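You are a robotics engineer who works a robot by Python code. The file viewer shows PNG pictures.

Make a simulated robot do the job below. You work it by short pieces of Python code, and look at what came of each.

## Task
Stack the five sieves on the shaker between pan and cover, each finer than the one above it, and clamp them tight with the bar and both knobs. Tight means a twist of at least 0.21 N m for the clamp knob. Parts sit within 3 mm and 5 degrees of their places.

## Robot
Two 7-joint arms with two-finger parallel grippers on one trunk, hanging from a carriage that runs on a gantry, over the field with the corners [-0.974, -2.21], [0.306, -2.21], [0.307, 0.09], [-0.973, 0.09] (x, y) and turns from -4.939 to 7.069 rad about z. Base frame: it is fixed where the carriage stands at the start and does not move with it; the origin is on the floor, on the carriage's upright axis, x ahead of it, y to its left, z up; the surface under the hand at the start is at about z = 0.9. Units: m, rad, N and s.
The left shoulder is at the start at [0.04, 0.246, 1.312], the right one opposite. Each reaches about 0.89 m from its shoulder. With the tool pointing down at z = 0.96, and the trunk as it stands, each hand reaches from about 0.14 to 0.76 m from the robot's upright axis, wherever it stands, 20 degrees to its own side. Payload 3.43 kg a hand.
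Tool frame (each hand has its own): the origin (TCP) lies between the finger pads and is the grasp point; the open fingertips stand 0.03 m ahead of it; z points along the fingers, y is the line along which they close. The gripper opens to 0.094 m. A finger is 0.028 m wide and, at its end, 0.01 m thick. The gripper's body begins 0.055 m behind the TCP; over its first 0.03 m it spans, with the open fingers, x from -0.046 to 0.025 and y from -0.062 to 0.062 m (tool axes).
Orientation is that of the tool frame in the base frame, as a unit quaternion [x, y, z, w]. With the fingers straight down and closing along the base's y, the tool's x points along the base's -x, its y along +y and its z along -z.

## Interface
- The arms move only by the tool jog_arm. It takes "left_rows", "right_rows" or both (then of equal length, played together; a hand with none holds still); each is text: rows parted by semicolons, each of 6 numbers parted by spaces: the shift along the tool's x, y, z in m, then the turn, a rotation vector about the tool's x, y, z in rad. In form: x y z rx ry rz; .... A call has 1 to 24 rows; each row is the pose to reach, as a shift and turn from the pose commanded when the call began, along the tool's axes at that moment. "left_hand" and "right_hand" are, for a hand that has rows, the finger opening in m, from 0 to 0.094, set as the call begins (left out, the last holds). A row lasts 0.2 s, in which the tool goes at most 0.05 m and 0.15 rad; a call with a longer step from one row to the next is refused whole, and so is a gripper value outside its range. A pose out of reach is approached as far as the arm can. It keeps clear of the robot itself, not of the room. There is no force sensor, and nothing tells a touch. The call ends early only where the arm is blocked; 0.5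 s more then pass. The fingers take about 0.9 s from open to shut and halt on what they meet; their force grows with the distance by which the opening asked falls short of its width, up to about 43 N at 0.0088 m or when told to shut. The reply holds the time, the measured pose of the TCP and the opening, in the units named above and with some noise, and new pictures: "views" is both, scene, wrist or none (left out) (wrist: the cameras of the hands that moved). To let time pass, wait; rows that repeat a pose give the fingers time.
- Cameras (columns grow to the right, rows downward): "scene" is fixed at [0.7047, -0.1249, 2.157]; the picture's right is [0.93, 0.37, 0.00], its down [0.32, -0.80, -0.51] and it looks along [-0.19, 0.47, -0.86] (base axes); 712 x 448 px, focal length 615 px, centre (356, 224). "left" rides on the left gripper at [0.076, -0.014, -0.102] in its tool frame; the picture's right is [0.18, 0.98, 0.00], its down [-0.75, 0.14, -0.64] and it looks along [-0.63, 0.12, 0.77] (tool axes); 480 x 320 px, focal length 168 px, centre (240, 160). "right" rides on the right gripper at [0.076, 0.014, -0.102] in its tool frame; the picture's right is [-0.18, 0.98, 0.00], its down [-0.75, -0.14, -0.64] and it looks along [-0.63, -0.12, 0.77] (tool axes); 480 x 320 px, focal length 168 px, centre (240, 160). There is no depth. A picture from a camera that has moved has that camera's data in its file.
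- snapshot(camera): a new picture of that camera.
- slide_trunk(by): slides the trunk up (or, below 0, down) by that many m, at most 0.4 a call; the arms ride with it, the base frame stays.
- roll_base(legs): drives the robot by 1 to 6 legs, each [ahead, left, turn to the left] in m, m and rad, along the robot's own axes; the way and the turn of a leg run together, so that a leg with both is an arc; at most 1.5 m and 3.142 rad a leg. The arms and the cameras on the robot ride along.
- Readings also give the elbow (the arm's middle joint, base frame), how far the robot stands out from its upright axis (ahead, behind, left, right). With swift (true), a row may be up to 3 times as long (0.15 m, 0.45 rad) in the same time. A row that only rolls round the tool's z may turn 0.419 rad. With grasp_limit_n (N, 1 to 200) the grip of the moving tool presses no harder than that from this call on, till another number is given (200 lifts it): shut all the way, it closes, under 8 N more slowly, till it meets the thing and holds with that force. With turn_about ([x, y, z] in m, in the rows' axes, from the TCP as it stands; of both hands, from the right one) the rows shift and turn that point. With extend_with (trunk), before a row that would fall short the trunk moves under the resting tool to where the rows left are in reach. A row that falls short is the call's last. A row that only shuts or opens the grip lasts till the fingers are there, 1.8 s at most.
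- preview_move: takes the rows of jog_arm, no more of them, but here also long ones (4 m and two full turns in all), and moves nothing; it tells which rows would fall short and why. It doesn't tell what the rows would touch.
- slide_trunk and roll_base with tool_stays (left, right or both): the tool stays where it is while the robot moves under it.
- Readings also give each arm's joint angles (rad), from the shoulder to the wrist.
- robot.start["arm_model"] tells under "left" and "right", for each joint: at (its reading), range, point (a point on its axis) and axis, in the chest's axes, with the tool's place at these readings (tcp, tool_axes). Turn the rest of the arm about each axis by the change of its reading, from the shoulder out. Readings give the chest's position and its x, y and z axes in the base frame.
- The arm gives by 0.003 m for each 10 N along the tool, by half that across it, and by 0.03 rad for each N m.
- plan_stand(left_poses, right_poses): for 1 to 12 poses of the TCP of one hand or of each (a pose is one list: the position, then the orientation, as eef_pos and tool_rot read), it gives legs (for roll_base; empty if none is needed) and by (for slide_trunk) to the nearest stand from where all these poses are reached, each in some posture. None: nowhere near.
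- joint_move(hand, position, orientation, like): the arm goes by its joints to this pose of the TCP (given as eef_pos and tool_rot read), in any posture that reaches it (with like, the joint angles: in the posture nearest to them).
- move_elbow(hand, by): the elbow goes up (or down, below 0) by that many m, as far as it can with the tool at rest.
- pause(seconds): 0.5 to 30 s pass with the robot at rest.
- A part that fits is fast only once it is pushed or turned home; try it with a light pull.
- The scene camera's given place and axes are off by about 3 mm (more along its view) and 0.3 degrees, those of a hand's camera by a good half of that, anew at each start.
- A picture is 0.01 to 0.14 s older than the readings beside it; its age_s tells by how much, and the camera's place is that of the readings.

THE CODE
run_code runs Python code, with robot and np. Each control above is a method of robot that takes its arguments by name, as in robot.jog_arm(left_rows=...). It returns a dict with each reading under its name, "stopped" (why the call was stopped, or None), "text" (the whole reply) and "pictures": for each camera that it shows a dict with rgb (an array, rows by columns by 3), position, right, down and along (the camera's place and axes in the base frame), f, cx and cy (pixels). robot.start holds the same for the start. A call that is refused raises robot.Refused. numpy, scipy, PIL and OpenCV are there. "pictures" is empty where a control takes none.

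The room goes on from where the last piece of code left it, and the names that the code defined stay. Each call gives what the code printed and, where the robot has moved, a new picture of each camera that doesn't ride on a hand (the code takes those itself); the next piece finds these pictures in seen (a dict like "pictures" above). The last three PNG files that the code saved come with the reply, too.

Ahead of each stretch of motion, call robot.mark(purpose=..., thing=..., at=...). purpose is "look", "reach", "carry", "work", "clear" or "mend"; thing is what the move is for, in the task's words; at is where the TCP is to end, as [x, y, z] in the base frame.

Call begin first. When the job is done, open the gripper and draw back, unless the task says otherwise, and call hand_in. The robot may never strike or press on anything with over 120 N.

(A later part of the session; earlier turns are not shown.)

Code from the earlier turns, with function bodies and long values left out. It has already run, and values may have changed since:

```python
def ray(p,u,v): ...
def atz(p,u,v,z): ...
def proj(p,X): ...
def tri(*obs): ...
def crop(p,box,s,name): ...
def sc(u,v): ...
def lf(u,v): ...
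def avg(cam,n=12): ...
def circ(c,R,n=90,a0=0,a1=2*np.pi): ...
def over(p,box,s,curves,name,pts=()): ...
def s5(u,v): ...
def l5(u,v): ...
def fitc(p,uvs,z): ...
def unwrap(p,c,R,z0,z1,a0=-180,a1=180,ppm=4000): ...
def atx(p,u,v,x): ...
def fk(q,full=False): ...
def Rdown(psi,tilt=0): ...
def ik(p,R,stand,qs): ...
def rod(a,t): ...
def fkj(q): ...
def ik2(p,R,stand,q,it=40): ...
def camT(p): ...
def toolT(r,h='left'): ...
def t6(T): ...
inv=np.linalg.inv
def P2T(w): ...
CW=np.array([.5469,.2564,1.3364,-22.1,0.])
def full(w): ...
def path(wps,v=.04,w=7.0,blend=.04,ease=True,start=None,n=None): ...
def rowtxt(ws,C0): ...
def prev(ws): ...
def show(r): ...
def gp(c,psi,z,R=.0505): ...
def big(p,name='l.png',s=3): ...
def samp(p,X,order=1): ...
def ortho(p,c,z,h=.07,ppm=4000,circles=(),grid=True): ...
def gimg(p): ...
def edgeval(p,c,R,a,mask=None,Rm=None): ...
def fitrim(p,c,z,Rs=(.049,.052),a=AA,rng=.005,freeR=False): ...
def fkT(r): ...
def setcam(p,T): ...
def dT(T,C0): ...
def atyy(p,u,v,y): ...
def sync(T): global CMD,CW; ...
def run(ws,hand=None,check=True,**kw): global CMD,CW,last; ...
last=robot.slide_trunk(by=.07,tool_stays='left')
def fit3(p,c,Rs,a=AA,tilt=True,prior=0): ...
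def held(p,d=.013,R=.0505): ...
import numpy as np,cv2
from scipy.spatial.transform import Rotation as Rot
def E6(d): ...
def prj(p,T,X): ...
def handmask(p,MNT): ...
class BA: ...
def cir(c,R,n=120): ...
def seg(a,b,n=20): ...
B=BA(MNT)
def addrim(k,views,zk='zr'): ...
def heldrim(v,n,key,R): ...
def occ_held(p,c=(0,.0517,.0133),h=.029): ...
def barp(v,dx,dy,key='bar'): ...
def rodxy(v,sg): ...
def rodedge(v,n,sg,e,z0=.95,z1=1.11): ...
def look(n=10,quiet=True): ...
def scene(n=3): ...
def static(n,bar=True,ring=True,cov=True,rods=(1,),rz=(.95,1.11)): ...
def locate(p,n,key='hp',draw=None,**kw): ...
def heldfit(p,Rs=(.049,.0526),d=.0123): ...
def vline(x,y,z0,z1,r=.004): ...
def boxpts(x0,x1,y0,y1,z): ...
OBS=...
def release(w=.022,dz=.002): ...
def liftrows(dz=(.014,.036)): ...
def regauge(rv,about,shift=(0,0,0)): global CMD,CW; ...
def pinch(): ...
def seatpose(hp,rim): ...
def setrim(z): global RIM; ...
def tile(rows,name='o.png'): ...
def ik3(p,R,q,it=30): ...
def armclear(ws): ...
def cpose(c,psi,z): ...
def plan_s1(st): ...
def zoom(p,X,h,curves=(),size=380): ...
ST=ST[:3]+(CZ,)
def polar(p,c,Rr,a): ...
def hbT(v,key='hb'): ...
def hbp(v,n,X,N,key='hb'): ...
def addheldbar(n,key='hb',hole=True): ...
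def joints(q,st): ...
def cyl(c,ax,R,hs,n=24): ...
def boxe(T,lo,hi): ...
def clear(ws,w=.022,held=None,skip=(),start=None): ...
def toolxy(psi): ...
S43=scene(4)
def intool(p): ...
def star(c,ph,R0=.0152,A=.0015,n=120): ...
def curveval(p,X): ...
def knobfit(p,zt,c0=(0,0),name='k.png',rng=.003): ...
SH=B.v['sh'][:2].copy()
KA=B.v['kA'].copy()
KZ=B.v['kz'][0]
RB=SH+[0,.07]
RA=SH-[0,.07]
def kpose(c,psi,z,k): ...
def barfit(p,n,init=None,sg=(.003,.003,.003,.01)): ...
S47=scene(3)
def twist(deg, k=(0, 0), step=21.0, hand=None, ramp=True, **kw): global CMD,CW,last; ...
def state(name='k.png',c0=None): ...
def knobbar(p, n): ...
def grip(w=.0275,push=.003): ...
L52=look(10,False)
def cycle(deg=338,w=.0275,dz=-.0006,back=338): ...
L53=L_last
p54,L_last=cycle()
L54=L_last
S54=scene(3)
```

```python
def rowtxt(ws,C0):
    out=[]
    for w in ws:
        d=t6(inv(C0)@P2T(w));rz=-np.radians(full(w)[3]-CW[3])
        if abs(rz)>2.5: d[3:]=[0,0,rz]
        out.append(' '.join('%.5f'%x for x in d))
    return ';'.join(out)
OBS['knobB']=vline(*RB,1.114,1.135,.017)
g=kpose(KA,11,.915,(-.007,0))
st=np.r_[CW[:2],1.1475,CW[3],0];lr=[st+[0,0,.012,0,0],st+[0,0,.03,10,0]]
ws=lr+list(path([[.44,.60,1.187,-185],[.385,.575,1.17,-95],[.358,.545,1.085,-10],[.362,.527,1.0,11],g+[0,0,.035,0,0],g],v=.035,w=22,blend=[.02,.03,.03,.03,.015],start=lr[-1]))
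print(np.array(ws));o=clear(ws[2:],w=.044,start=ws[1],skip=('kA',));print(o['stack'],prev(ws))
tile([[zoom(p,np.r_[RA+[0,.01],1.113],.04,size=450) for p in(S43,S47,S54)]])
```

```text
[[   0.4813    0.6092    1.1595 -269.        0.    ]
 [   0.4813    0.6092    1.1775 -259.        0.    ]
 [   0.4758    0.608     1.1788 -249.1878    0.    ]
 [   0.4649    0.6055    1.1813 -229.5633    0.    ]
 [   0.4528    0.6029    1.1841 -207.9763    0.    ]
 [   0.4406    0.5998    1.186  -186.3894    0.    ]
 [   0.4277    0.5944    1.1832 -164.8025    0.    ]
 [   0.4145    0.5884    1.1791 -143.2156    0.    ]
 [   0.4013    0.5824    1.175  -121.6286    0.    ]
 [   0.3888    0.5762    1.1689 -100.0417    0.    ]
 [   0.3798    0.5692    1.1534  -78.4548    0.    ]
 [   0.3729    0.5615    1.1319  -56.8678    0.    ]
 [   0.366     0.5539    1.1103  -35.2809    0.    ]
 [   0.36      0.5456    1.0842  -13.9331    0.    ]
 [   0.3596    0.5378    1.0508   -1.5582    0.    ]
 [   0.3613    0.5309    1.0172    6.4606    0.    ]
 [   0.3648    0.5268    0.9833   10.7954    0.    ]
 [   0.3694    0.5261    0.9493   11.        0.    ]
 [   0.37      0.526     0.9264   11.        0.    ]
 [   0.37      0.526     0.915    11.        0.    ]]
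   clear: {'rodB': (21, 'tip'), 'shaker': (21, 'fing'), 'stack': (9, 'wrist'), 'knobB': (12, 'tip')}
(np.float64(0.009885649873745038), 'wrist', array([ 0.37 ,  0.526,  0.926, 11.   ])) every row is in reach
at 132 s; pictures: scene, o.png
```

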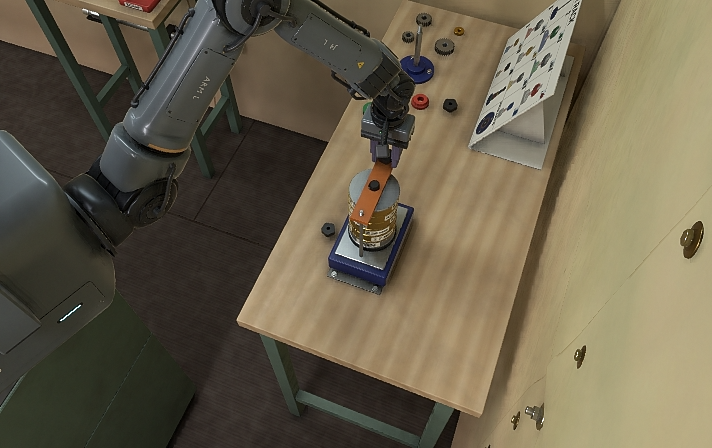

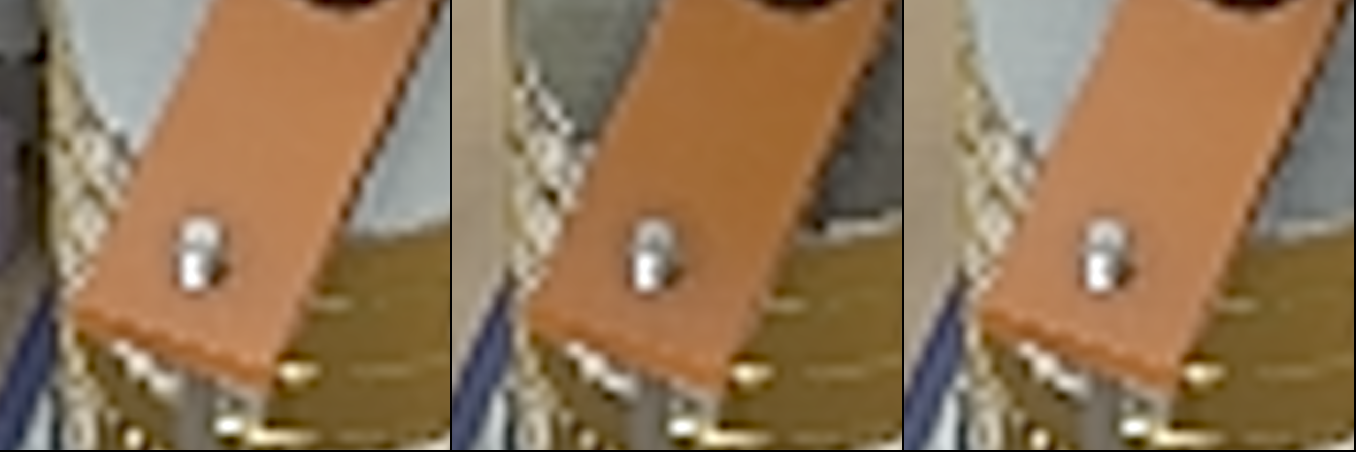

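```python
robot.mark(purpose='clear',thing='far clamp knob',at=[float(RB[0]),float(RB[1]),1.18])
run([st],hand=.044,check=False)
if last['left_gripper_width']<.04: run([st])
ws=lr+list(path([[.44,.60,1.187,-185],[.385,.575,1.17,-95],[.358,.545,1.085,-10],[.362,.527,1.0,11],g+[-.002,0,.036,0,0]],v=.035,w=22,blend=[.02,.03,.03,.03],start=lr[-1]))
robot.mark(purpose='reach',thing='near clamp knob',at=[float(x) for x in g[:3]])
run(ws,swift=True)
L55=look(10);big(L55);print(fitrim(L55,KA,KZ,Rs=(.0041,),rng=.003),KA)
S55=scene(3);crop(S55,(290,130,430,270),7,'s.png')
```

```text
t 133.2 cmd [   0.4813    0.6092    1.1475 -269.        0.    ] err mm [-1.5  0.9 -0.1] mrad [ 0. -3.  2.] w 0.0437 q [-0.119, 2.447, -1.218, 1.868, -0.127, 0.572, -2.534] chest 1.3828 stopped None
t 137.5 cmd [ 0.368  0.526  0.951 11.     0.   ] err mm [ 0.9  2.1 -1.2] mrad [-0.  2.  2.] w 0.0437 q [0.859, 2.042, -1.894, 2.046, -0.569, -0.096, 2.044] chest 1.3828 stopped None
   tcp [0.3691 0.5272 0.9505] off [ 1.2  1.2 -0.5 -1.1  3.7  2.5]
(array([0.3767, 0.5278]), np.float64(5.493728956857671)) [0.3769 0.5273]
at 137 s; pictures: scene, l.png, s.png
```

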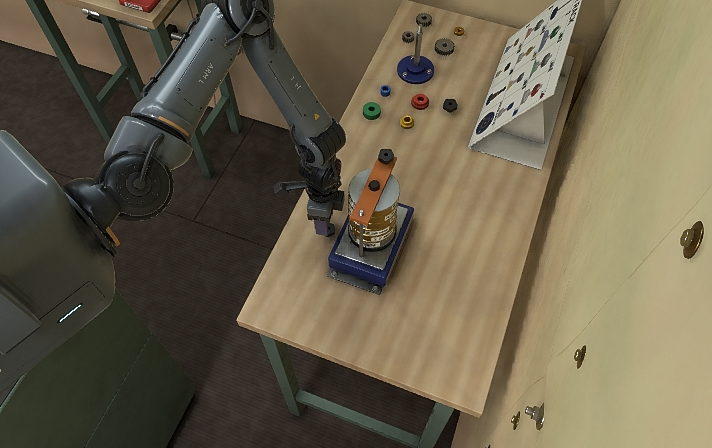

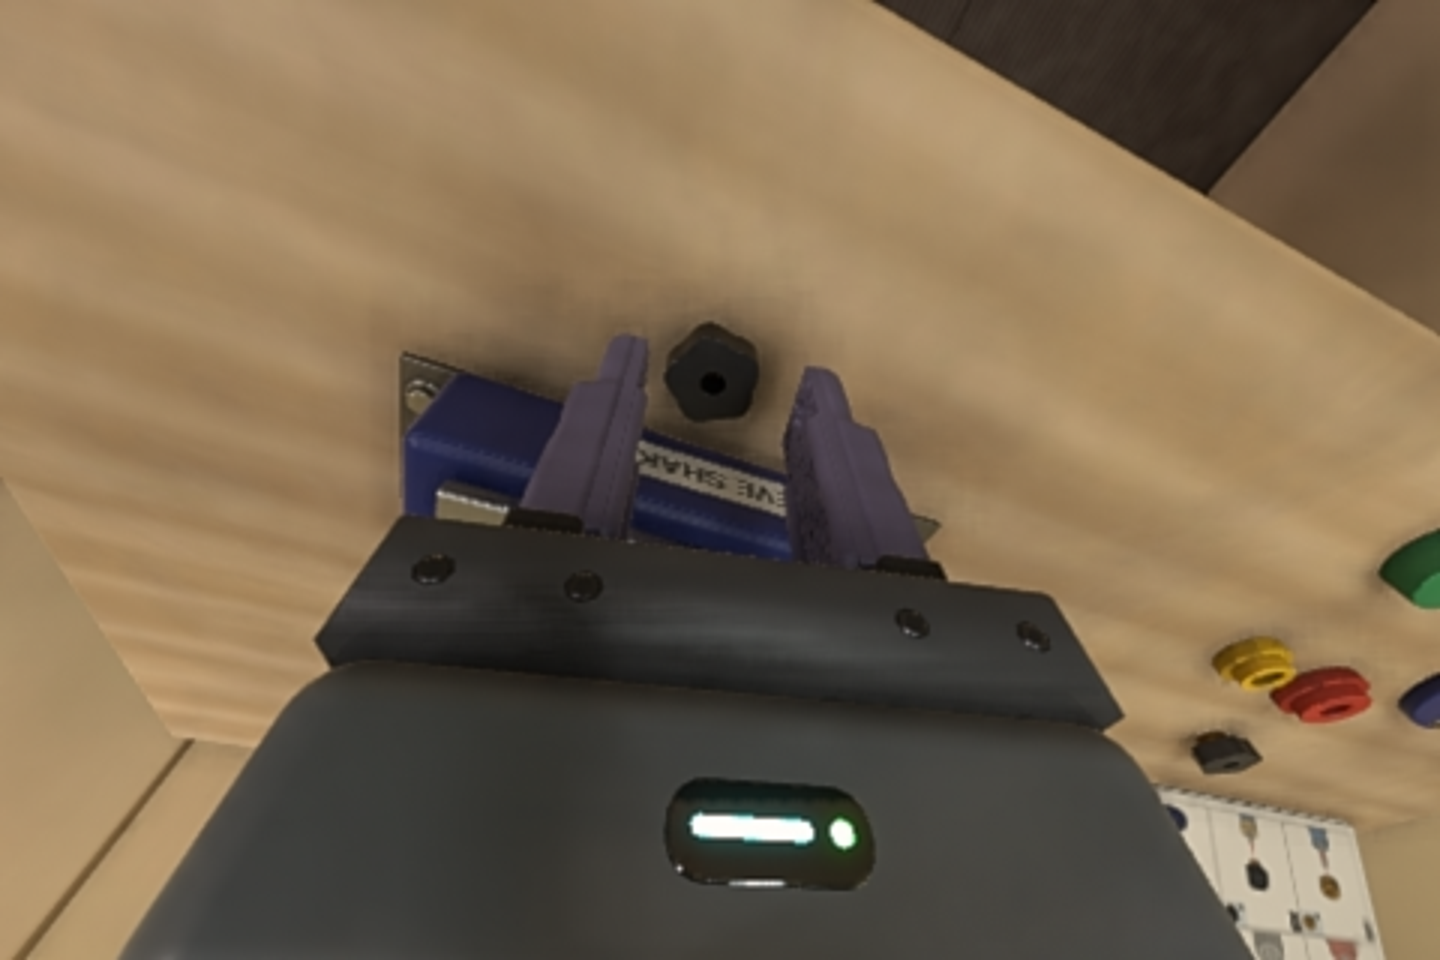

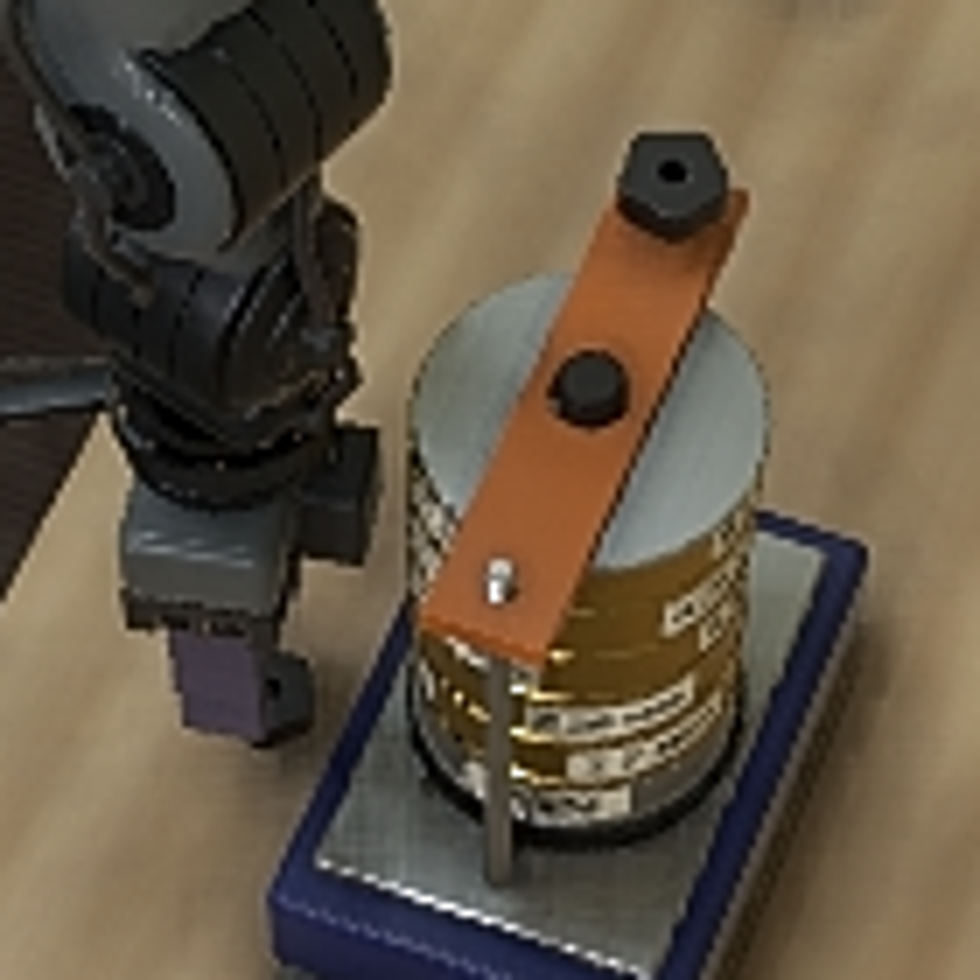

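```python
g=kpose(KA,11,.915,(-.005,0));g[:2]-=[.0004,.0004]
run(path([g],v=.02))
run([CW],hand=.02)
if last['left_gripper_width']>.036: run([CW])
L56=look(16,False);zp=L56['T'][2,3]
ka,ph,im=knobfit(L56,zp-KZ,c0=(-.005,0));print((L56['T']@np.r_[ka,zp-KZ,1])[:3])
del OBS['kA']
hov=kpose(RA,40,1.165,ka)
ws=path([CW+[-.008,0,.07,0,0],[.375,.53,1.09,16],[.405,.515,1.187,28],hov+[0,0,.017,0,0],hov],v=.036,blend=[.04,.04,.04,.014])
o=clear(ws,w=.032,held=(ka[0],ka[1],.017,.015,.036));print(ws,prev(ws),o['stack'])
q=np.array(last['left_joint angles']);print(ik2(hov[:3],Rdown(40),ST,q,30)[:2])
```

```text
t 138.7 cmd [ 0.3715  0.526   0.915  11.      0.    ] err mm [-0.  -0.6 -0.8] mrad [-0.  2.  0.] w 0.0437 q [0.878, 1.946, -1.977, 1.976, -0.497, -0.115, 2.049] chest 1.3802 stopped None
t 139.5 cmd [ 0.3715  0.526   0.915  11.      0.    ] err mm [-0.1 -0.5 -1. ] mrad [-0.  2.  0.] w 0.0319 q [0.878, 1.946, -1.977, 1.974, -0.497, -0.115, 2.049] chest 1.3801 stopped None
   src [-0.1 -0.5 -1.  -0.2  2.   0.4]
   src [ 0.7 -0.3  2.1 -2.7  2.6  1.6]
   src [ 0.6 -0.  -0.9 -2.7  3.5  1.5]
   tcp [0.372  0.5257 0.9151] off [ 0.4 -0.3  0.1 -1.9  2.7  1.2]
   bore in tool [-0.0052 -0.0002] lobe at 53 deg
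[0.377  0.5265 0.8986]
   clear: {'rodA': (4, 'held'), 'shaker': (19, 'held'), 'stack': (8, 'wrist'), 'bar': (14, 'held')}
[[ 0.3697  0.526   0.931  11.      0.    ]
 [ 0.3665  0.5261  0.9629 11.0974  0.    ]
 [ 0.366   0.5267  0.9983 11.8447  0.    ]
 [ 0.3688  0.5278  1.0335 13.3074  0.    ]
 [ 0.3731  0.5288  1.0685 15.137   0.    ]
 [ 0.3799  0.5272  1.1031 17.9485  0.    ]
 [ 0.3895  0.5228  1.1369 21.7979  0.    ]
 [ 0.4026  0.5157  1.1686 26.2923  0.    ]
 [ 0.4285  0.4993  1.1844 31.83    0.    ]
 [ 0.4579  0.4798  1.1833 36.7843  0.    ]
 [ 0.4756  0.4679  1.1765 39.7399  0.    ]
 [ 0.4772  0.4669  1.165  40.      0.    ]] every row is in reach (np.float64(0.008793393013219297), 'wrist', array([ 0.371,  0.526,  0.919, 11.   ]))
(array([ 0.6994,  2.1952, -0.9704,  2.1983, -1.1611,  0.2787,  2.8664]), np.float64(0.13555881072004272))
at 140 s; pictures: scene, k.png
```

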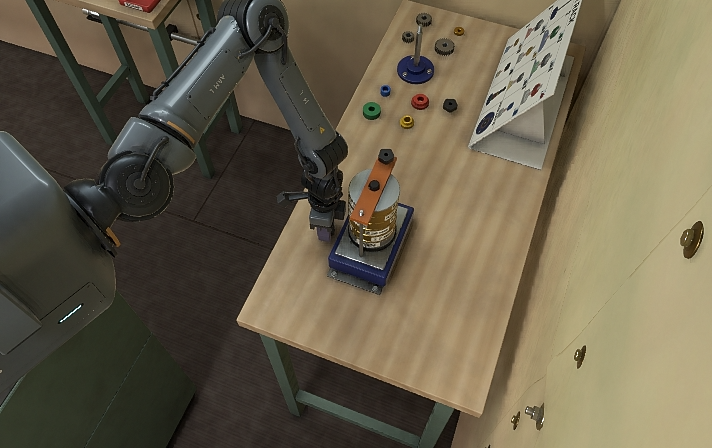

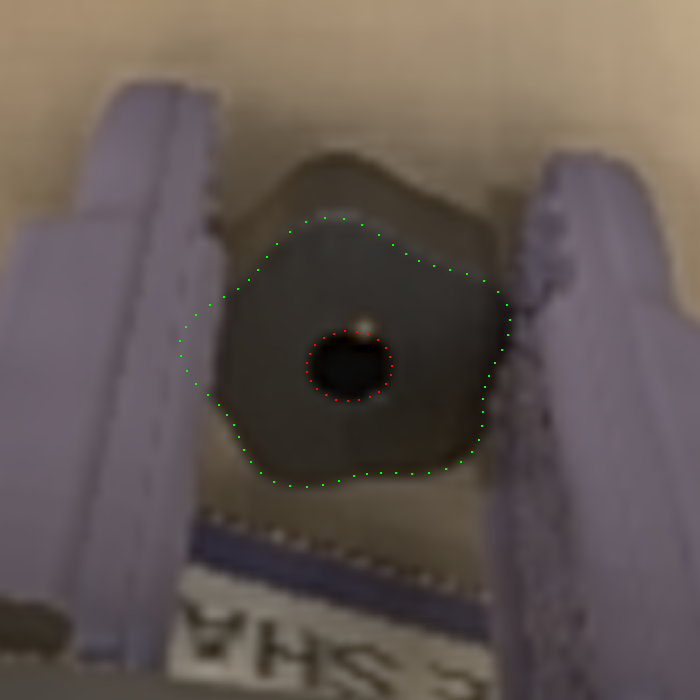

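```python
def fkT(r):
    a,b,J,pts=fkj(np.array(r['left_joint angles']));Rb=rod([0,0,1],ST[2]);T=np.eye(4)
    T[:3,:3]=Rot.from_matrix(Rb@b).as_matrix();T[:3,3]=Rb@a+[ST[0],ST[1],r['chest position'][2]];return T
L56=look(12,False);zp=L56['T'][2,3]
ka,ph,im=knobfit(L56,zp-KZ,c0=(-.005,0),name=None)
hov=kpose(RA,36,1.165,ka)
ws=path([CW+[-.008,0,.07,0,0],[.375,.53,1.09,16],[.405,.515,1.187,27],hov+[0,0,.017,0,0],hov],v=.036,blend=[.04,.04,.04,.014])
robot.mark(purpose='carry',thing='near clamp knob',at=[float(hov[0]),float(hov[1]),1.153])
run(ws)
L57=look(14,False);big(L57);k2,ph,_=knobfit(L57,zp-KZ,c0=ka,name=None);print((L57['T']@np.r_[k2,.0355,1])[:3],RA)
S57=scene(3);crop(S57,(320,150,410,250),9,'s.png')
```

```text
src [-0.1 -0.5 -1.  -0.2  2.   0.4]
   src [ 0.7 -0.3 -0.8 -2.7  2.6  1.6]
   src [ 0.6 -0.  -0.9 -2.7  3.5  1.5]
   tcp [0.372  0.5257 0.9141] off [ 0.4 -0.3 -0.9 -1.9  2.7  1.2]
   bore in tool [-0.0045 -0.0003] lobe at 53 deg
t 142.4 cmd [ 0.4775  0.4676  1.165  36.      0.    ] err mm [ 0.4  2.3 -2. ] mrad [-3.  1.  0.] w 0.0319 q [0.7, 2.19, -0.983, 2.189, -1.154, 0.276, 2.787] chest 1.3834 stopped None
   src [ 0.4  2.3 -2.  -2.5  1.3  0. ]
   src [ 0.4  1.1 -3.1 -4.3  1.  -1.1]
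   src [ 0.6  1.7 -2.5 -4.6  1.4 -1.7]
   tcp [0.478  0.4693 1.1624] off [ 0.5  1.7 -2.6 -3.8  1.3 -0.9]
   bore in tool [-0.0046 -0.0007] lobe at 53 deg
[0.4821 0.4713 1.1269] [0.4813 0.47  ]
at 142 s; pictures: scene, l.png, s.png
```

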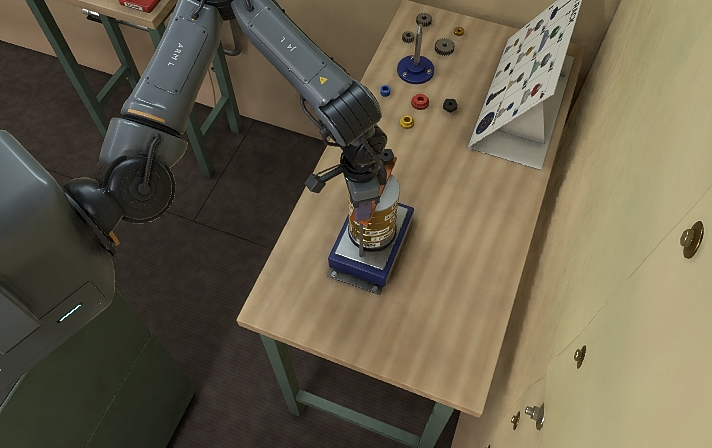

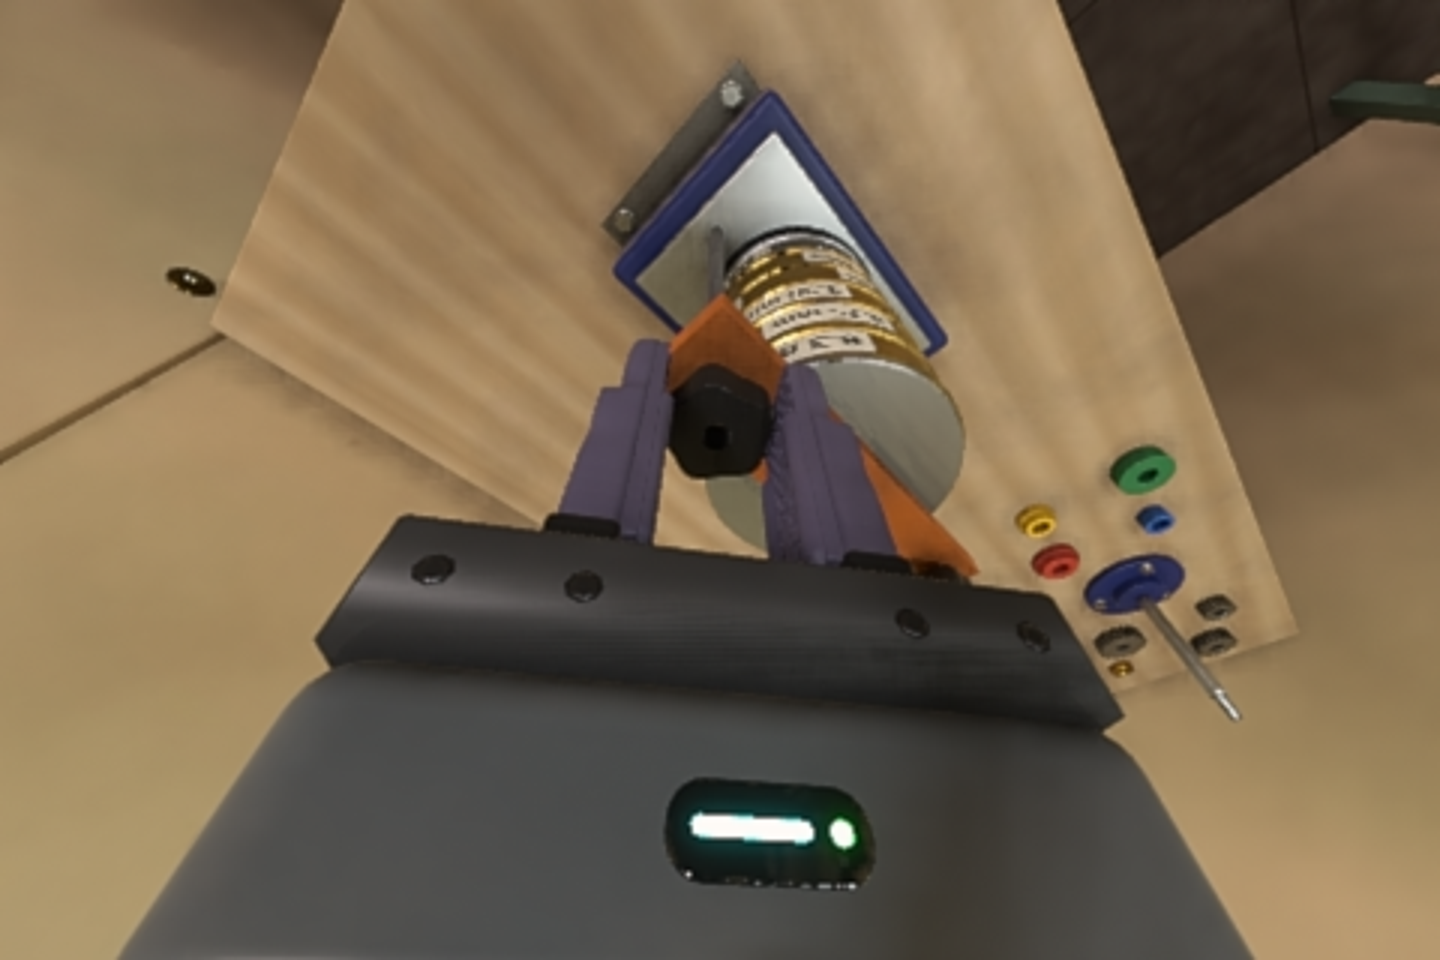

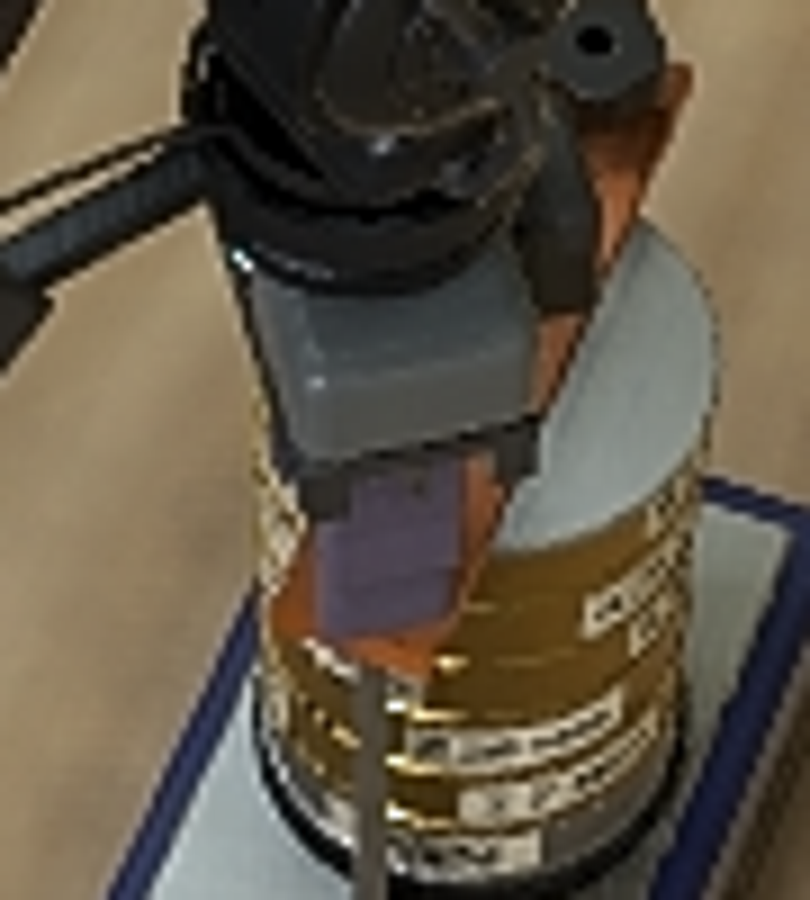

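```python
B.view('L57',L57);B.par('rA',RA,.002)
def rodedge2(v,n,e):
    c=v['rA'];d=c-B.cam(n,v)[:2,3];d/=np.linalg.norm(d);q=c+e*.0039*np.array([-d[1],d[0]]);return seg([*q,.96],[*q,1.05],30)
for e in(-1,1): B.add(['L57'],lambda v,n,e=e:rodedge2(v,n,e),'rA')
for rg in(1.5,1.): B.match(rg,['L57']);B.solve(['rA'],['L57'])
print('rod',B.v['rA'],B.sd['rA'],'cover',fitrim(L57,SH,1.105,Rs=(.0519,),a=np.radians(np.arange(110,230,1.5)),rng=.003)[0])
kp=(L57['T']@np.r_[k2,.0355,1])[:2];e=(B.v['rA']+RA)/2-kp;print(e)
assert np.abs(e).max()<.002
a=CW+[e[0]*.75,e[1]*.75,0,0,0];run([a+[0,0,-.0005,0,0],a+[0,0,-.003,0,0],a+[0,0,-.007,0,0]],check=False)
L58=look(8,False);k2,ph,_=knobfit(L58,zp-KZ,c0=ka);print((L58['T']@np.r_[k2,.0355,1])[:3],RA)
```

```text
rod [0.481  0.4703] [0.0014 0.0015] cover [0.481  0.5383]
[-0.0009 -0.0012]
t 143.4 cmd [ 0.4768  0.4667  1.158  36.      0.    ] err mm [ 1.  -0.7 -1.4] mrad [-2. -1. -4.] w 0.0319 q [0.7, 2.185, -0.997, 2.196, -1.143, 0.262, 2.793] chest 1.3833 stopped None
   src [ 1.  -0.7 -1.4 -1.9 -0.6 -4.4]
   src [-0.4  0.3 -1.7 -4.1  1.4 -1.2]
   src [ 1.5  1.  -2.1 -6.  -0.3 -2.9]
   tcp [0.4775 0.4669 1.1563] off [ 0.7  0.2 -1.7 -4.   0.1 -2.8]
   bore in tool [-0.0046 -0.001 ] lobe at 51 deg
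[0.4818 0.4687 1.1208] [0.4813 0.47  ]
at 143 s; pictures: scene, k.png
```

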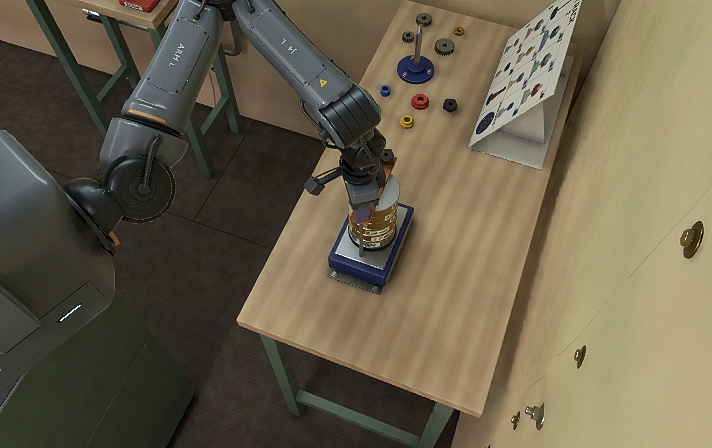

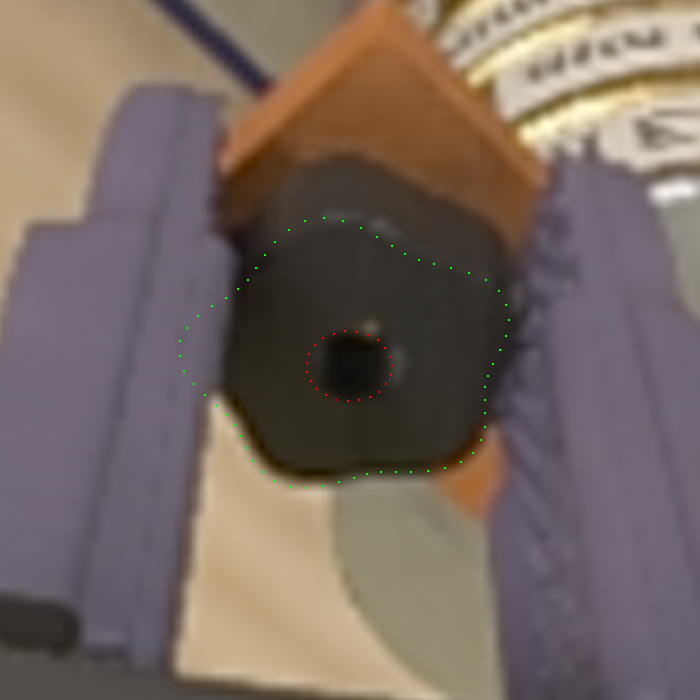

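```python
p=look(10);k2,ph,im=knobfit(p,.0154,c0=ka,name='k.png');print(p['T'][:3,3],ka)
tx,ty=toolxy(CW[3]);print('bore xy',p['T'][:2,3]+k2[0]*tx+k2[1]*ty)
big(p)
```

```text
tcp [0.4775 0.4669 1.1563] off [ 0.7  0.2 -1.7 -4.   0.1 -2.8]
   bore in tool [-0.0045 -0.001 ] lobe at 51 deg
[0.4775 0.4669 1.1563] [-0.0045 -0.0003]
bore xy [0.4817 0.4688]
at 143 s; pictures: k.png, l.png
```

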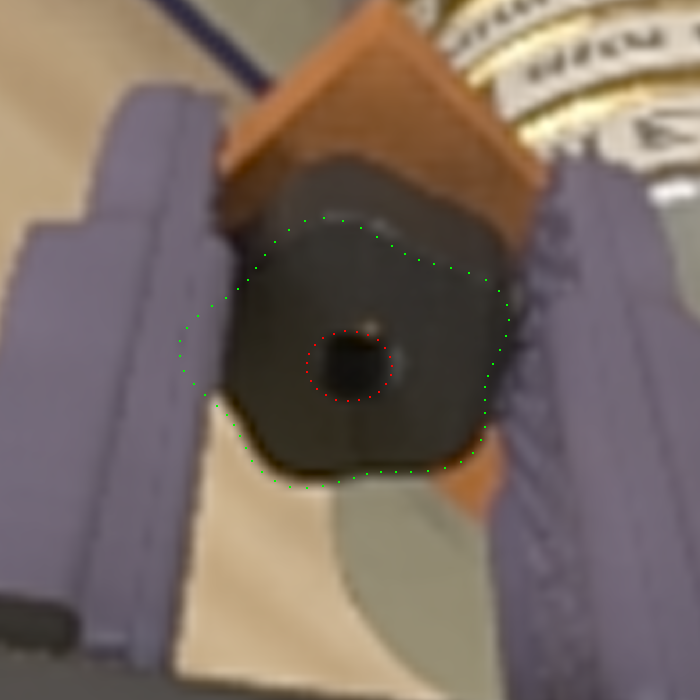

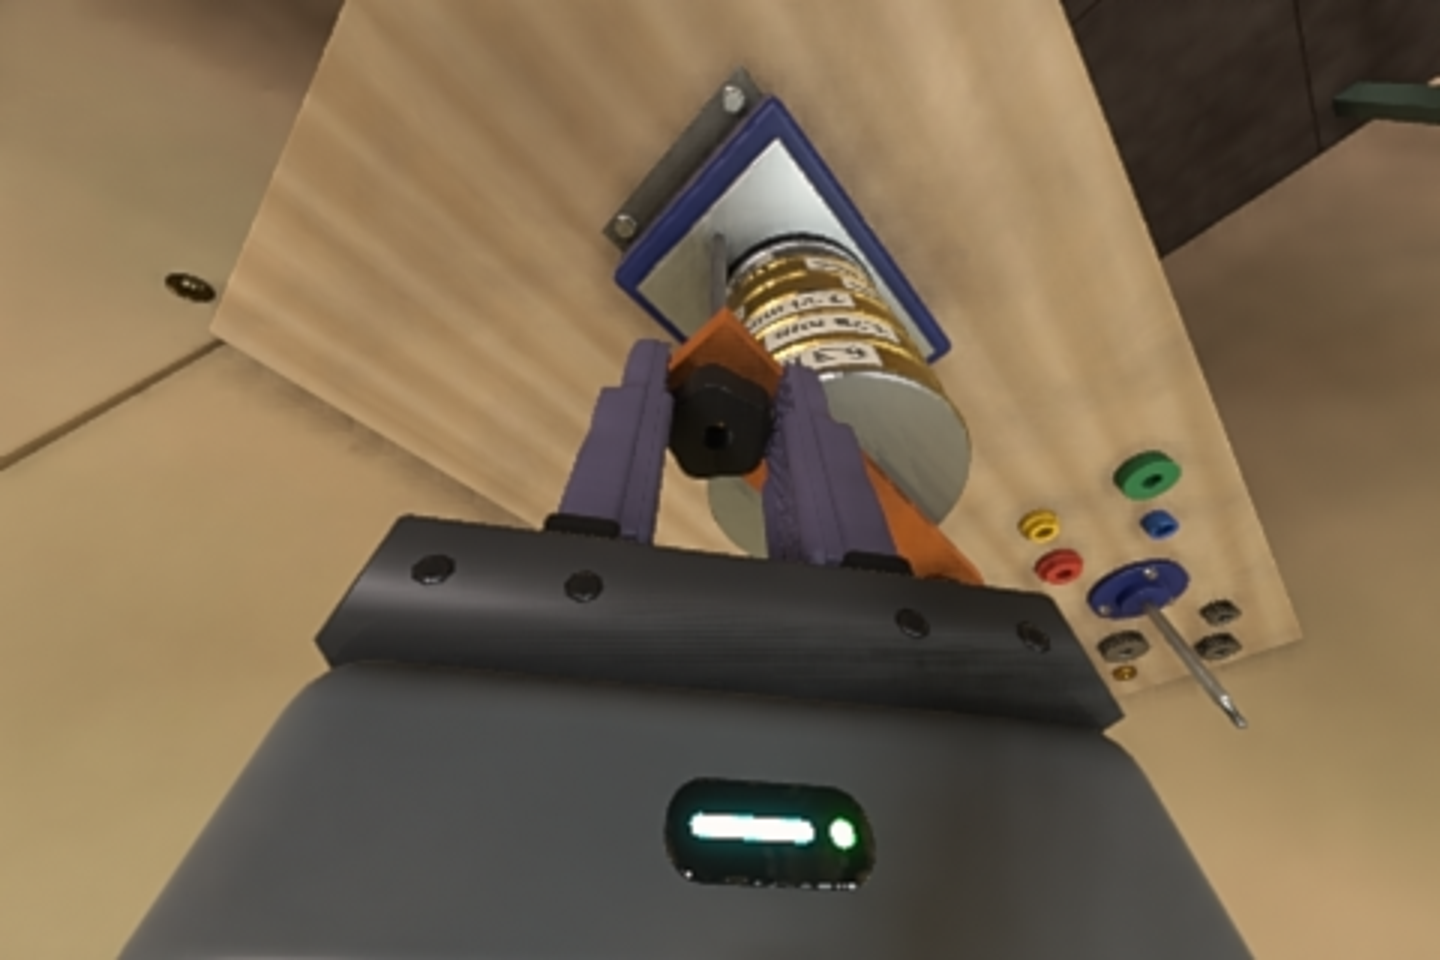

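```python
robot.mark(purpose='work',thing='near clamp knob',at=[0.4768,0.4674,1.152])
run([[0.4768,0.4674,1.1535,36,0],[0.4768,0.4674,1.1505,36,0]],check=False)
p=look(10);k2,ph,im=knobfit(p,.0154,c0=ka,name='k.png');print(p['T'][:3,3])
tx,ty=toolxy(CW[3]);print('bore xy',p['T'][:2,3]+k2[0]*tx+k2[1]*ty)
L_last=p
```

```text
t 143.9 cmd [ 0.4768  0.4674  1.1505 36.      0.    ] err mm [ 0.8 -0.9  5.2] mrad [-4.  1. -4.] w 0.0319 q [0.698, 2.182, -1.0, 2.194, -1.141, 0.258, 2.793] chest 1.3837 stopped None
   tcp [0.4777 0.4668 1.1554] off [ 0.9 -0.6  4.9 -4.2  1.3 -2.6]
   bore in tool [-0.0045 -0.0009] lobe at 52 deg
[0.4777 0.4668 1.1554]
bore xy [0.4819 0.4688]
at 144 s; pictures: scene, k.png
```

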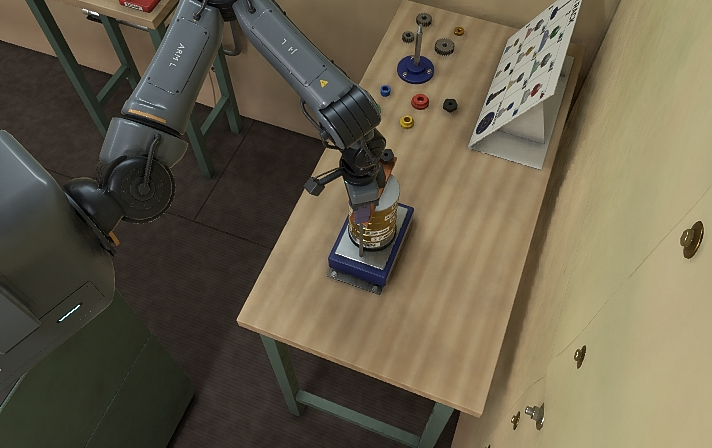

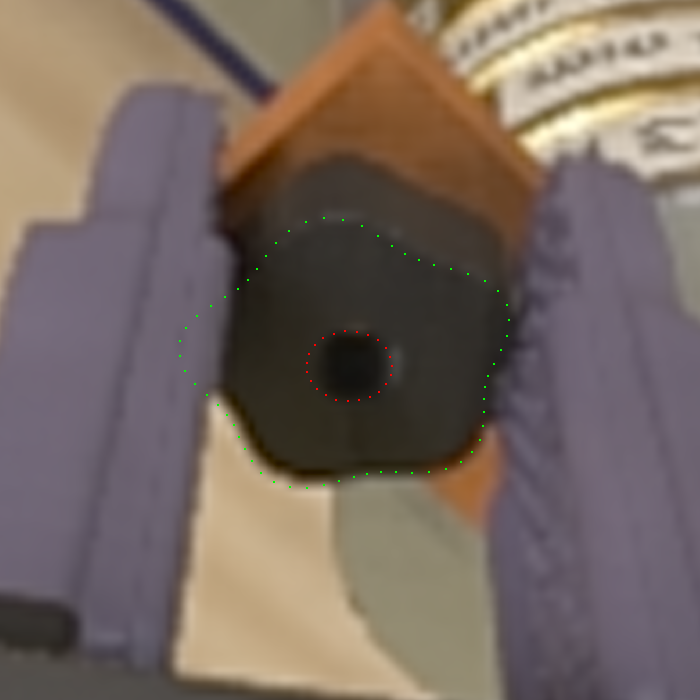

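```python
ka=np.array([-0.0045,-0.0008])
robot.mark(purpose='work',thing='near clamp knob',at=[0.4794,0.4745,1.152])
twist(330,ka,step=21.)
q=look(10);k2,ph,im=knobfit(q,.0154,c0=ka,name='k.png');print(q['T'][:3,3])
tx,ty=toolxy(CW[3]);print('bore xy',q['T'][:2,3]+k2[0]*tx+k2[1]*ty)
print(last['text'])
L_last=q
big(q)
```

```text
t 147.8 cmd [   0.4783    0.4656    1.1505 -294.        0.    ] err mm [ 1.8 -1.   3.8] mrad [0. 0. 3.] w 0.0319 q [0.199, 2.431, -0.915, 2.229, -0.623, 0.356, -2.831] chest 1.381 stopped None
   tcp [0.4799 0.4653 1.1541] off [ 1.5 -0.3  3.6  1.  -1.1  4.3]
   bore in tool [-0.0043  0.0004] lobe at 60 deg
[0.4799 0.4653 1.1541]
bore xy [0.4813 0.4695]
time_s: 147.8
left_eef_pos: [0.4801, 0.4646, 1.1543]
left_tool_rot: [-0.546, 0.838, 0.0, 0.0]
left_gripper_width: 0.0319
left_joint angles: [0.199, 2.431, -0.915, 2.229, -0.623, 0.356, -2.831]
left_elbow: [0.2641, 0.4693, 1.6242]
right_eef_pos: [0.4311, -0.5249, 1.3535]
right_tool_rot: [0.192, 0.981, 0.0, 0.0]
right_gripper_width: 0.094
right_joint angles: [2.321, -0.213, 2.103, 1.33, 1.456, 0.784, -2.531]
right_elbow: [0.2714, -0.2736, 1.6003]
left joints allow a turn about the tool's z of: [0.175, -5.934]
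trunk travel left (down, up): [-0.535, 0.246]
robot x, y, heading: [0.0682, 0.0223, -0.386]
stands out: [0.595, 0.094, 0.61, 0.469]
chest position: [0.0704, 0.025, 1.381]
chest axes: [[0.9263, -0.3768, 0.0005], [0.3768, 0.9263, -0.0001], [-0.0005, 0.0003, 1.0]]
at 148 s; pictures: scene, k.png, l.png
```

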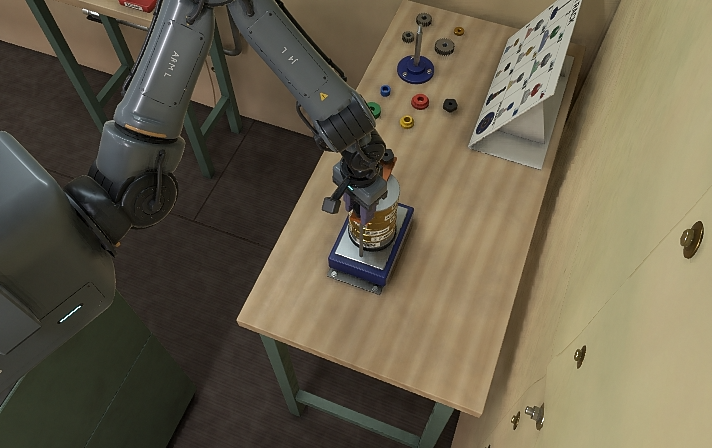

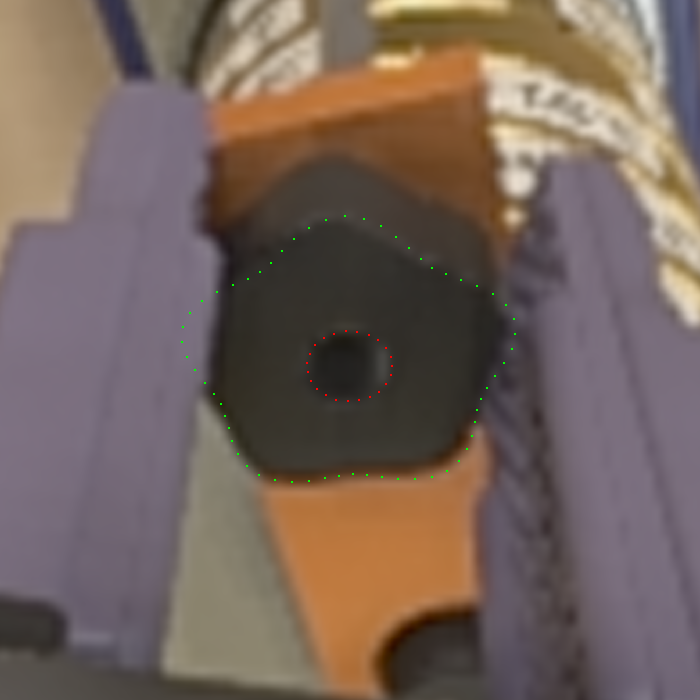

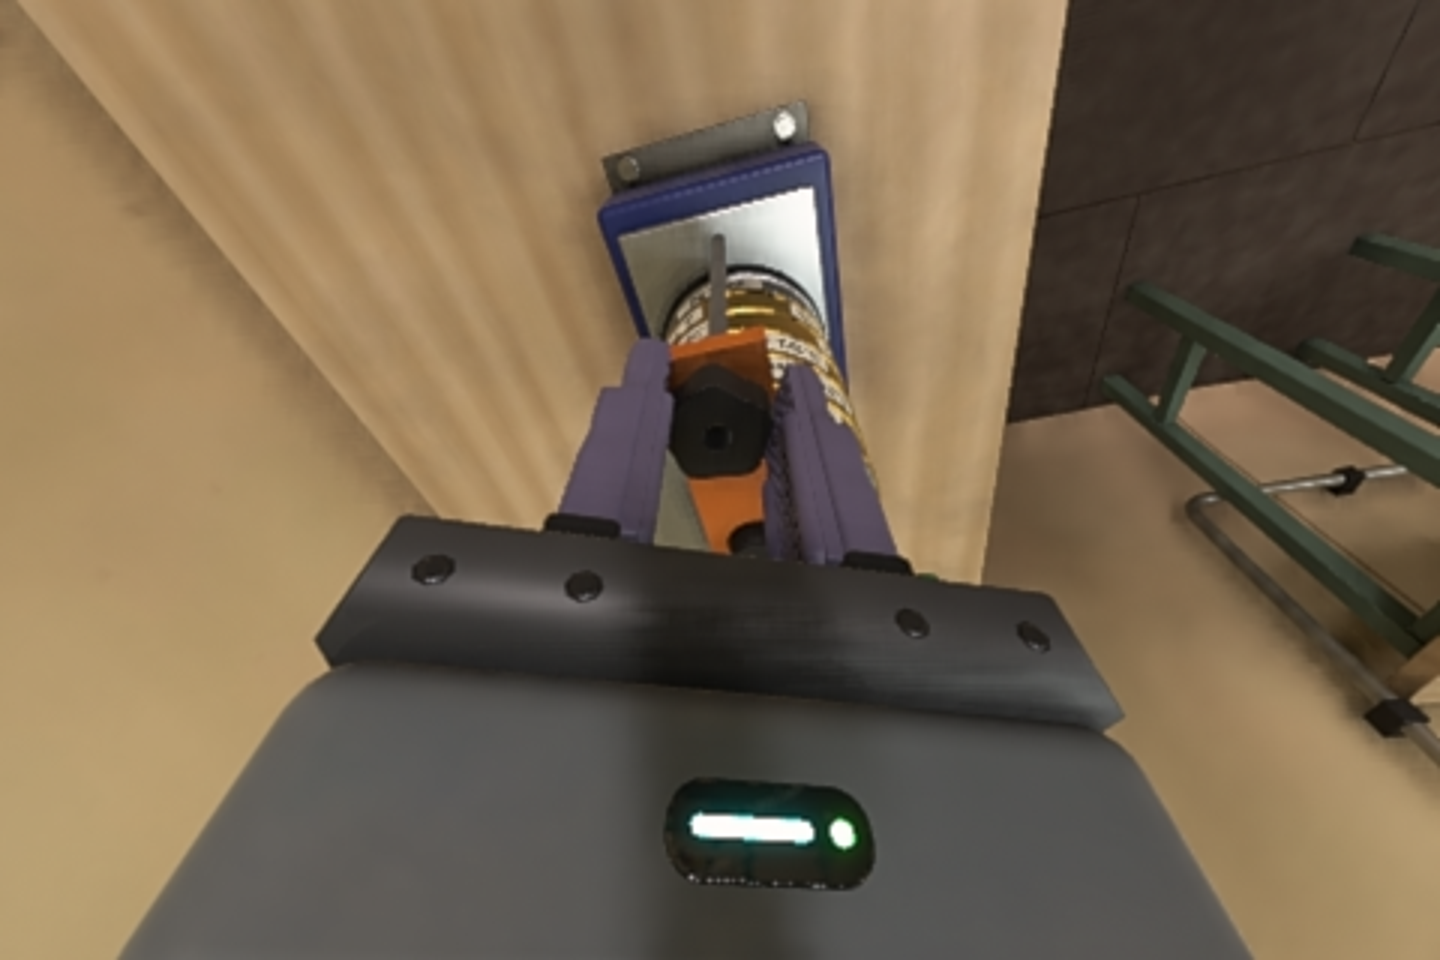

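```python
robot.mark(purpose='work',thing='near clamp knob',at=[0.4812,0.4695,1.152])
run([np.r_[CW[:2],1.1525,CW[3],0],np.r_[CW[:2],1.153,CW[3],0],np.r_[0.4797,0.4675,1.153,CW[3],0],np.r_[0.4810,0.4695,1.153,CW[3],0]],hand=.042,check=False)
print(last['left_gripper_width'])
p=look(8);knobfit(p,.0154,name='k.png');print(p['T'][:3,3]);print([l for l in last['text'].split('\n') if 'allow' in l])
```

```text
t 149.1 cmd [   0.481     0.4695    1.153  -294.        0.    ] err mm [-0.7  1.4  0.1] mrad [-2. -1.  1.] w 0.0417 q [0.195, 2.424, -0.923, 2.213, -0.62, 0.361, -2.847] chest 1.381 stopped None
0.0417
   tcp [0.4809 0.4704 1.1525] off [-0.1  0.9 -0.5 -0.5 -1.2  2. ]
   bore in tool [ 0.0005 -0.0009] lobe at 55 deg
[0.4809 0.4704 1.1525]
["left joints allow a turn about the tool's z of: [0.175, -5.934]"]
at 149 s; pictures: scene, k.png
```

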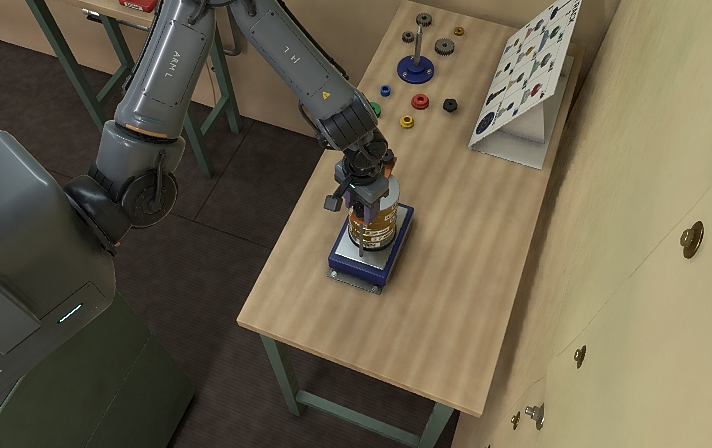

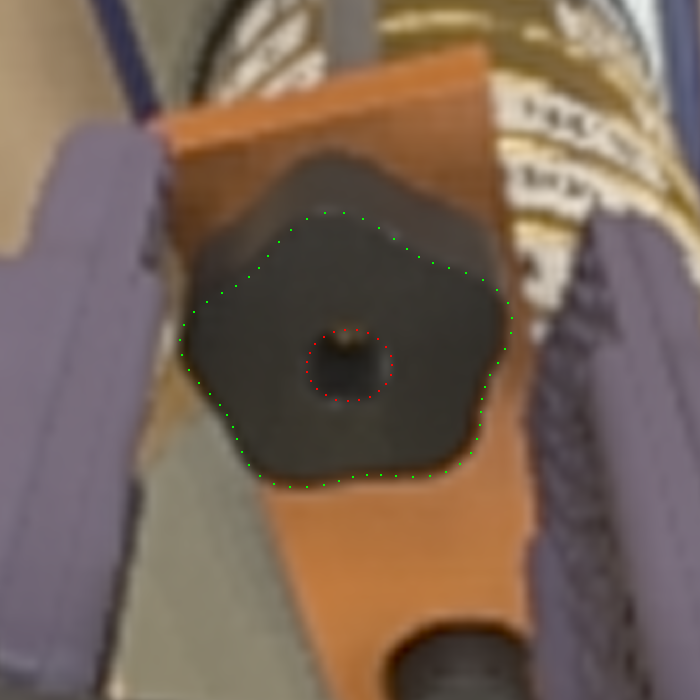

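```python
def stroke(back=338,deg=338,w=.0275,push=0.):
    if back: twist(-back,step=23.5)
    run([CW],hand=w)
    if last['left_gripper_width']>.034: run([CW])
    p=look(8);k0,ph0,im0=knobfit(p,.0154,name=None)
    if push: run([CW+[0,0,-push,0,0]],check=False)
    twist(deg,step=23.5)
    q=look(10);k1,ph1,im1=knobfit(q,.0154,name=None);tile([[im0,im1]],'k.png')
    print('advance mm',round((p['T'][2,3]-q['T'][2,3])*1e3,2),'slip mod 72',round(np.degrees(ph0-ph1))%72);return p,q
robot.mark(purpose='work',thing='near clamp knob',at=[0.481,0.4695,1.1515])
p,L_last=stroke()
```

```text
t 152.7 cmd [ 0.481   0.4695  1.153  44.      0.    ] err mm [-0.8 -0.1 -1.1] mrad [3. 3. 1.] w 0.0417 q [0.749, 2.152, -1.016, 2.178, -1.192, 0.239, 2.923] chest 1.381 stopped None
t 153.6 cmd [ 0.481   0.4695  1.153  44.      0.    ] err mm [-0.1 -0.6 -1.4] mrad [2. 1. 5.] w 0.0312 q [0.747, 2.15, -1.014, 2.176, -1.19, 0.239, 2.925] chest 1.381 stopped None
   tcp [0.4813 0.469  1.1514] off [ 0.3 -0.5 -1.6  1.4 -0.2  4.3]
   bore in tool [-0.0011  0.0007] lobe at 34 deg
t 157.3 cmd [   0.481     0.4695    1.153  -294.        0.    ] err mm [-0.5  0.  -1.6] mrad [-3.  1. -1.] w 0.0311 q [0.202, 2.412, -0.922, 2.208, -0.634, 0.36, -2.855] chest 1.3812 stopped None
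   tcp [0.4806 0.4697 1.1509] off [-0.4  0.2 -2.1 -2.7  1.8 -1.9]
   bore in tool [-0.0011  0.0007] lobe at 33 deg
advance mm 0.47 slip mod 72 1
at 157 s; pictures: scene, k.png
```

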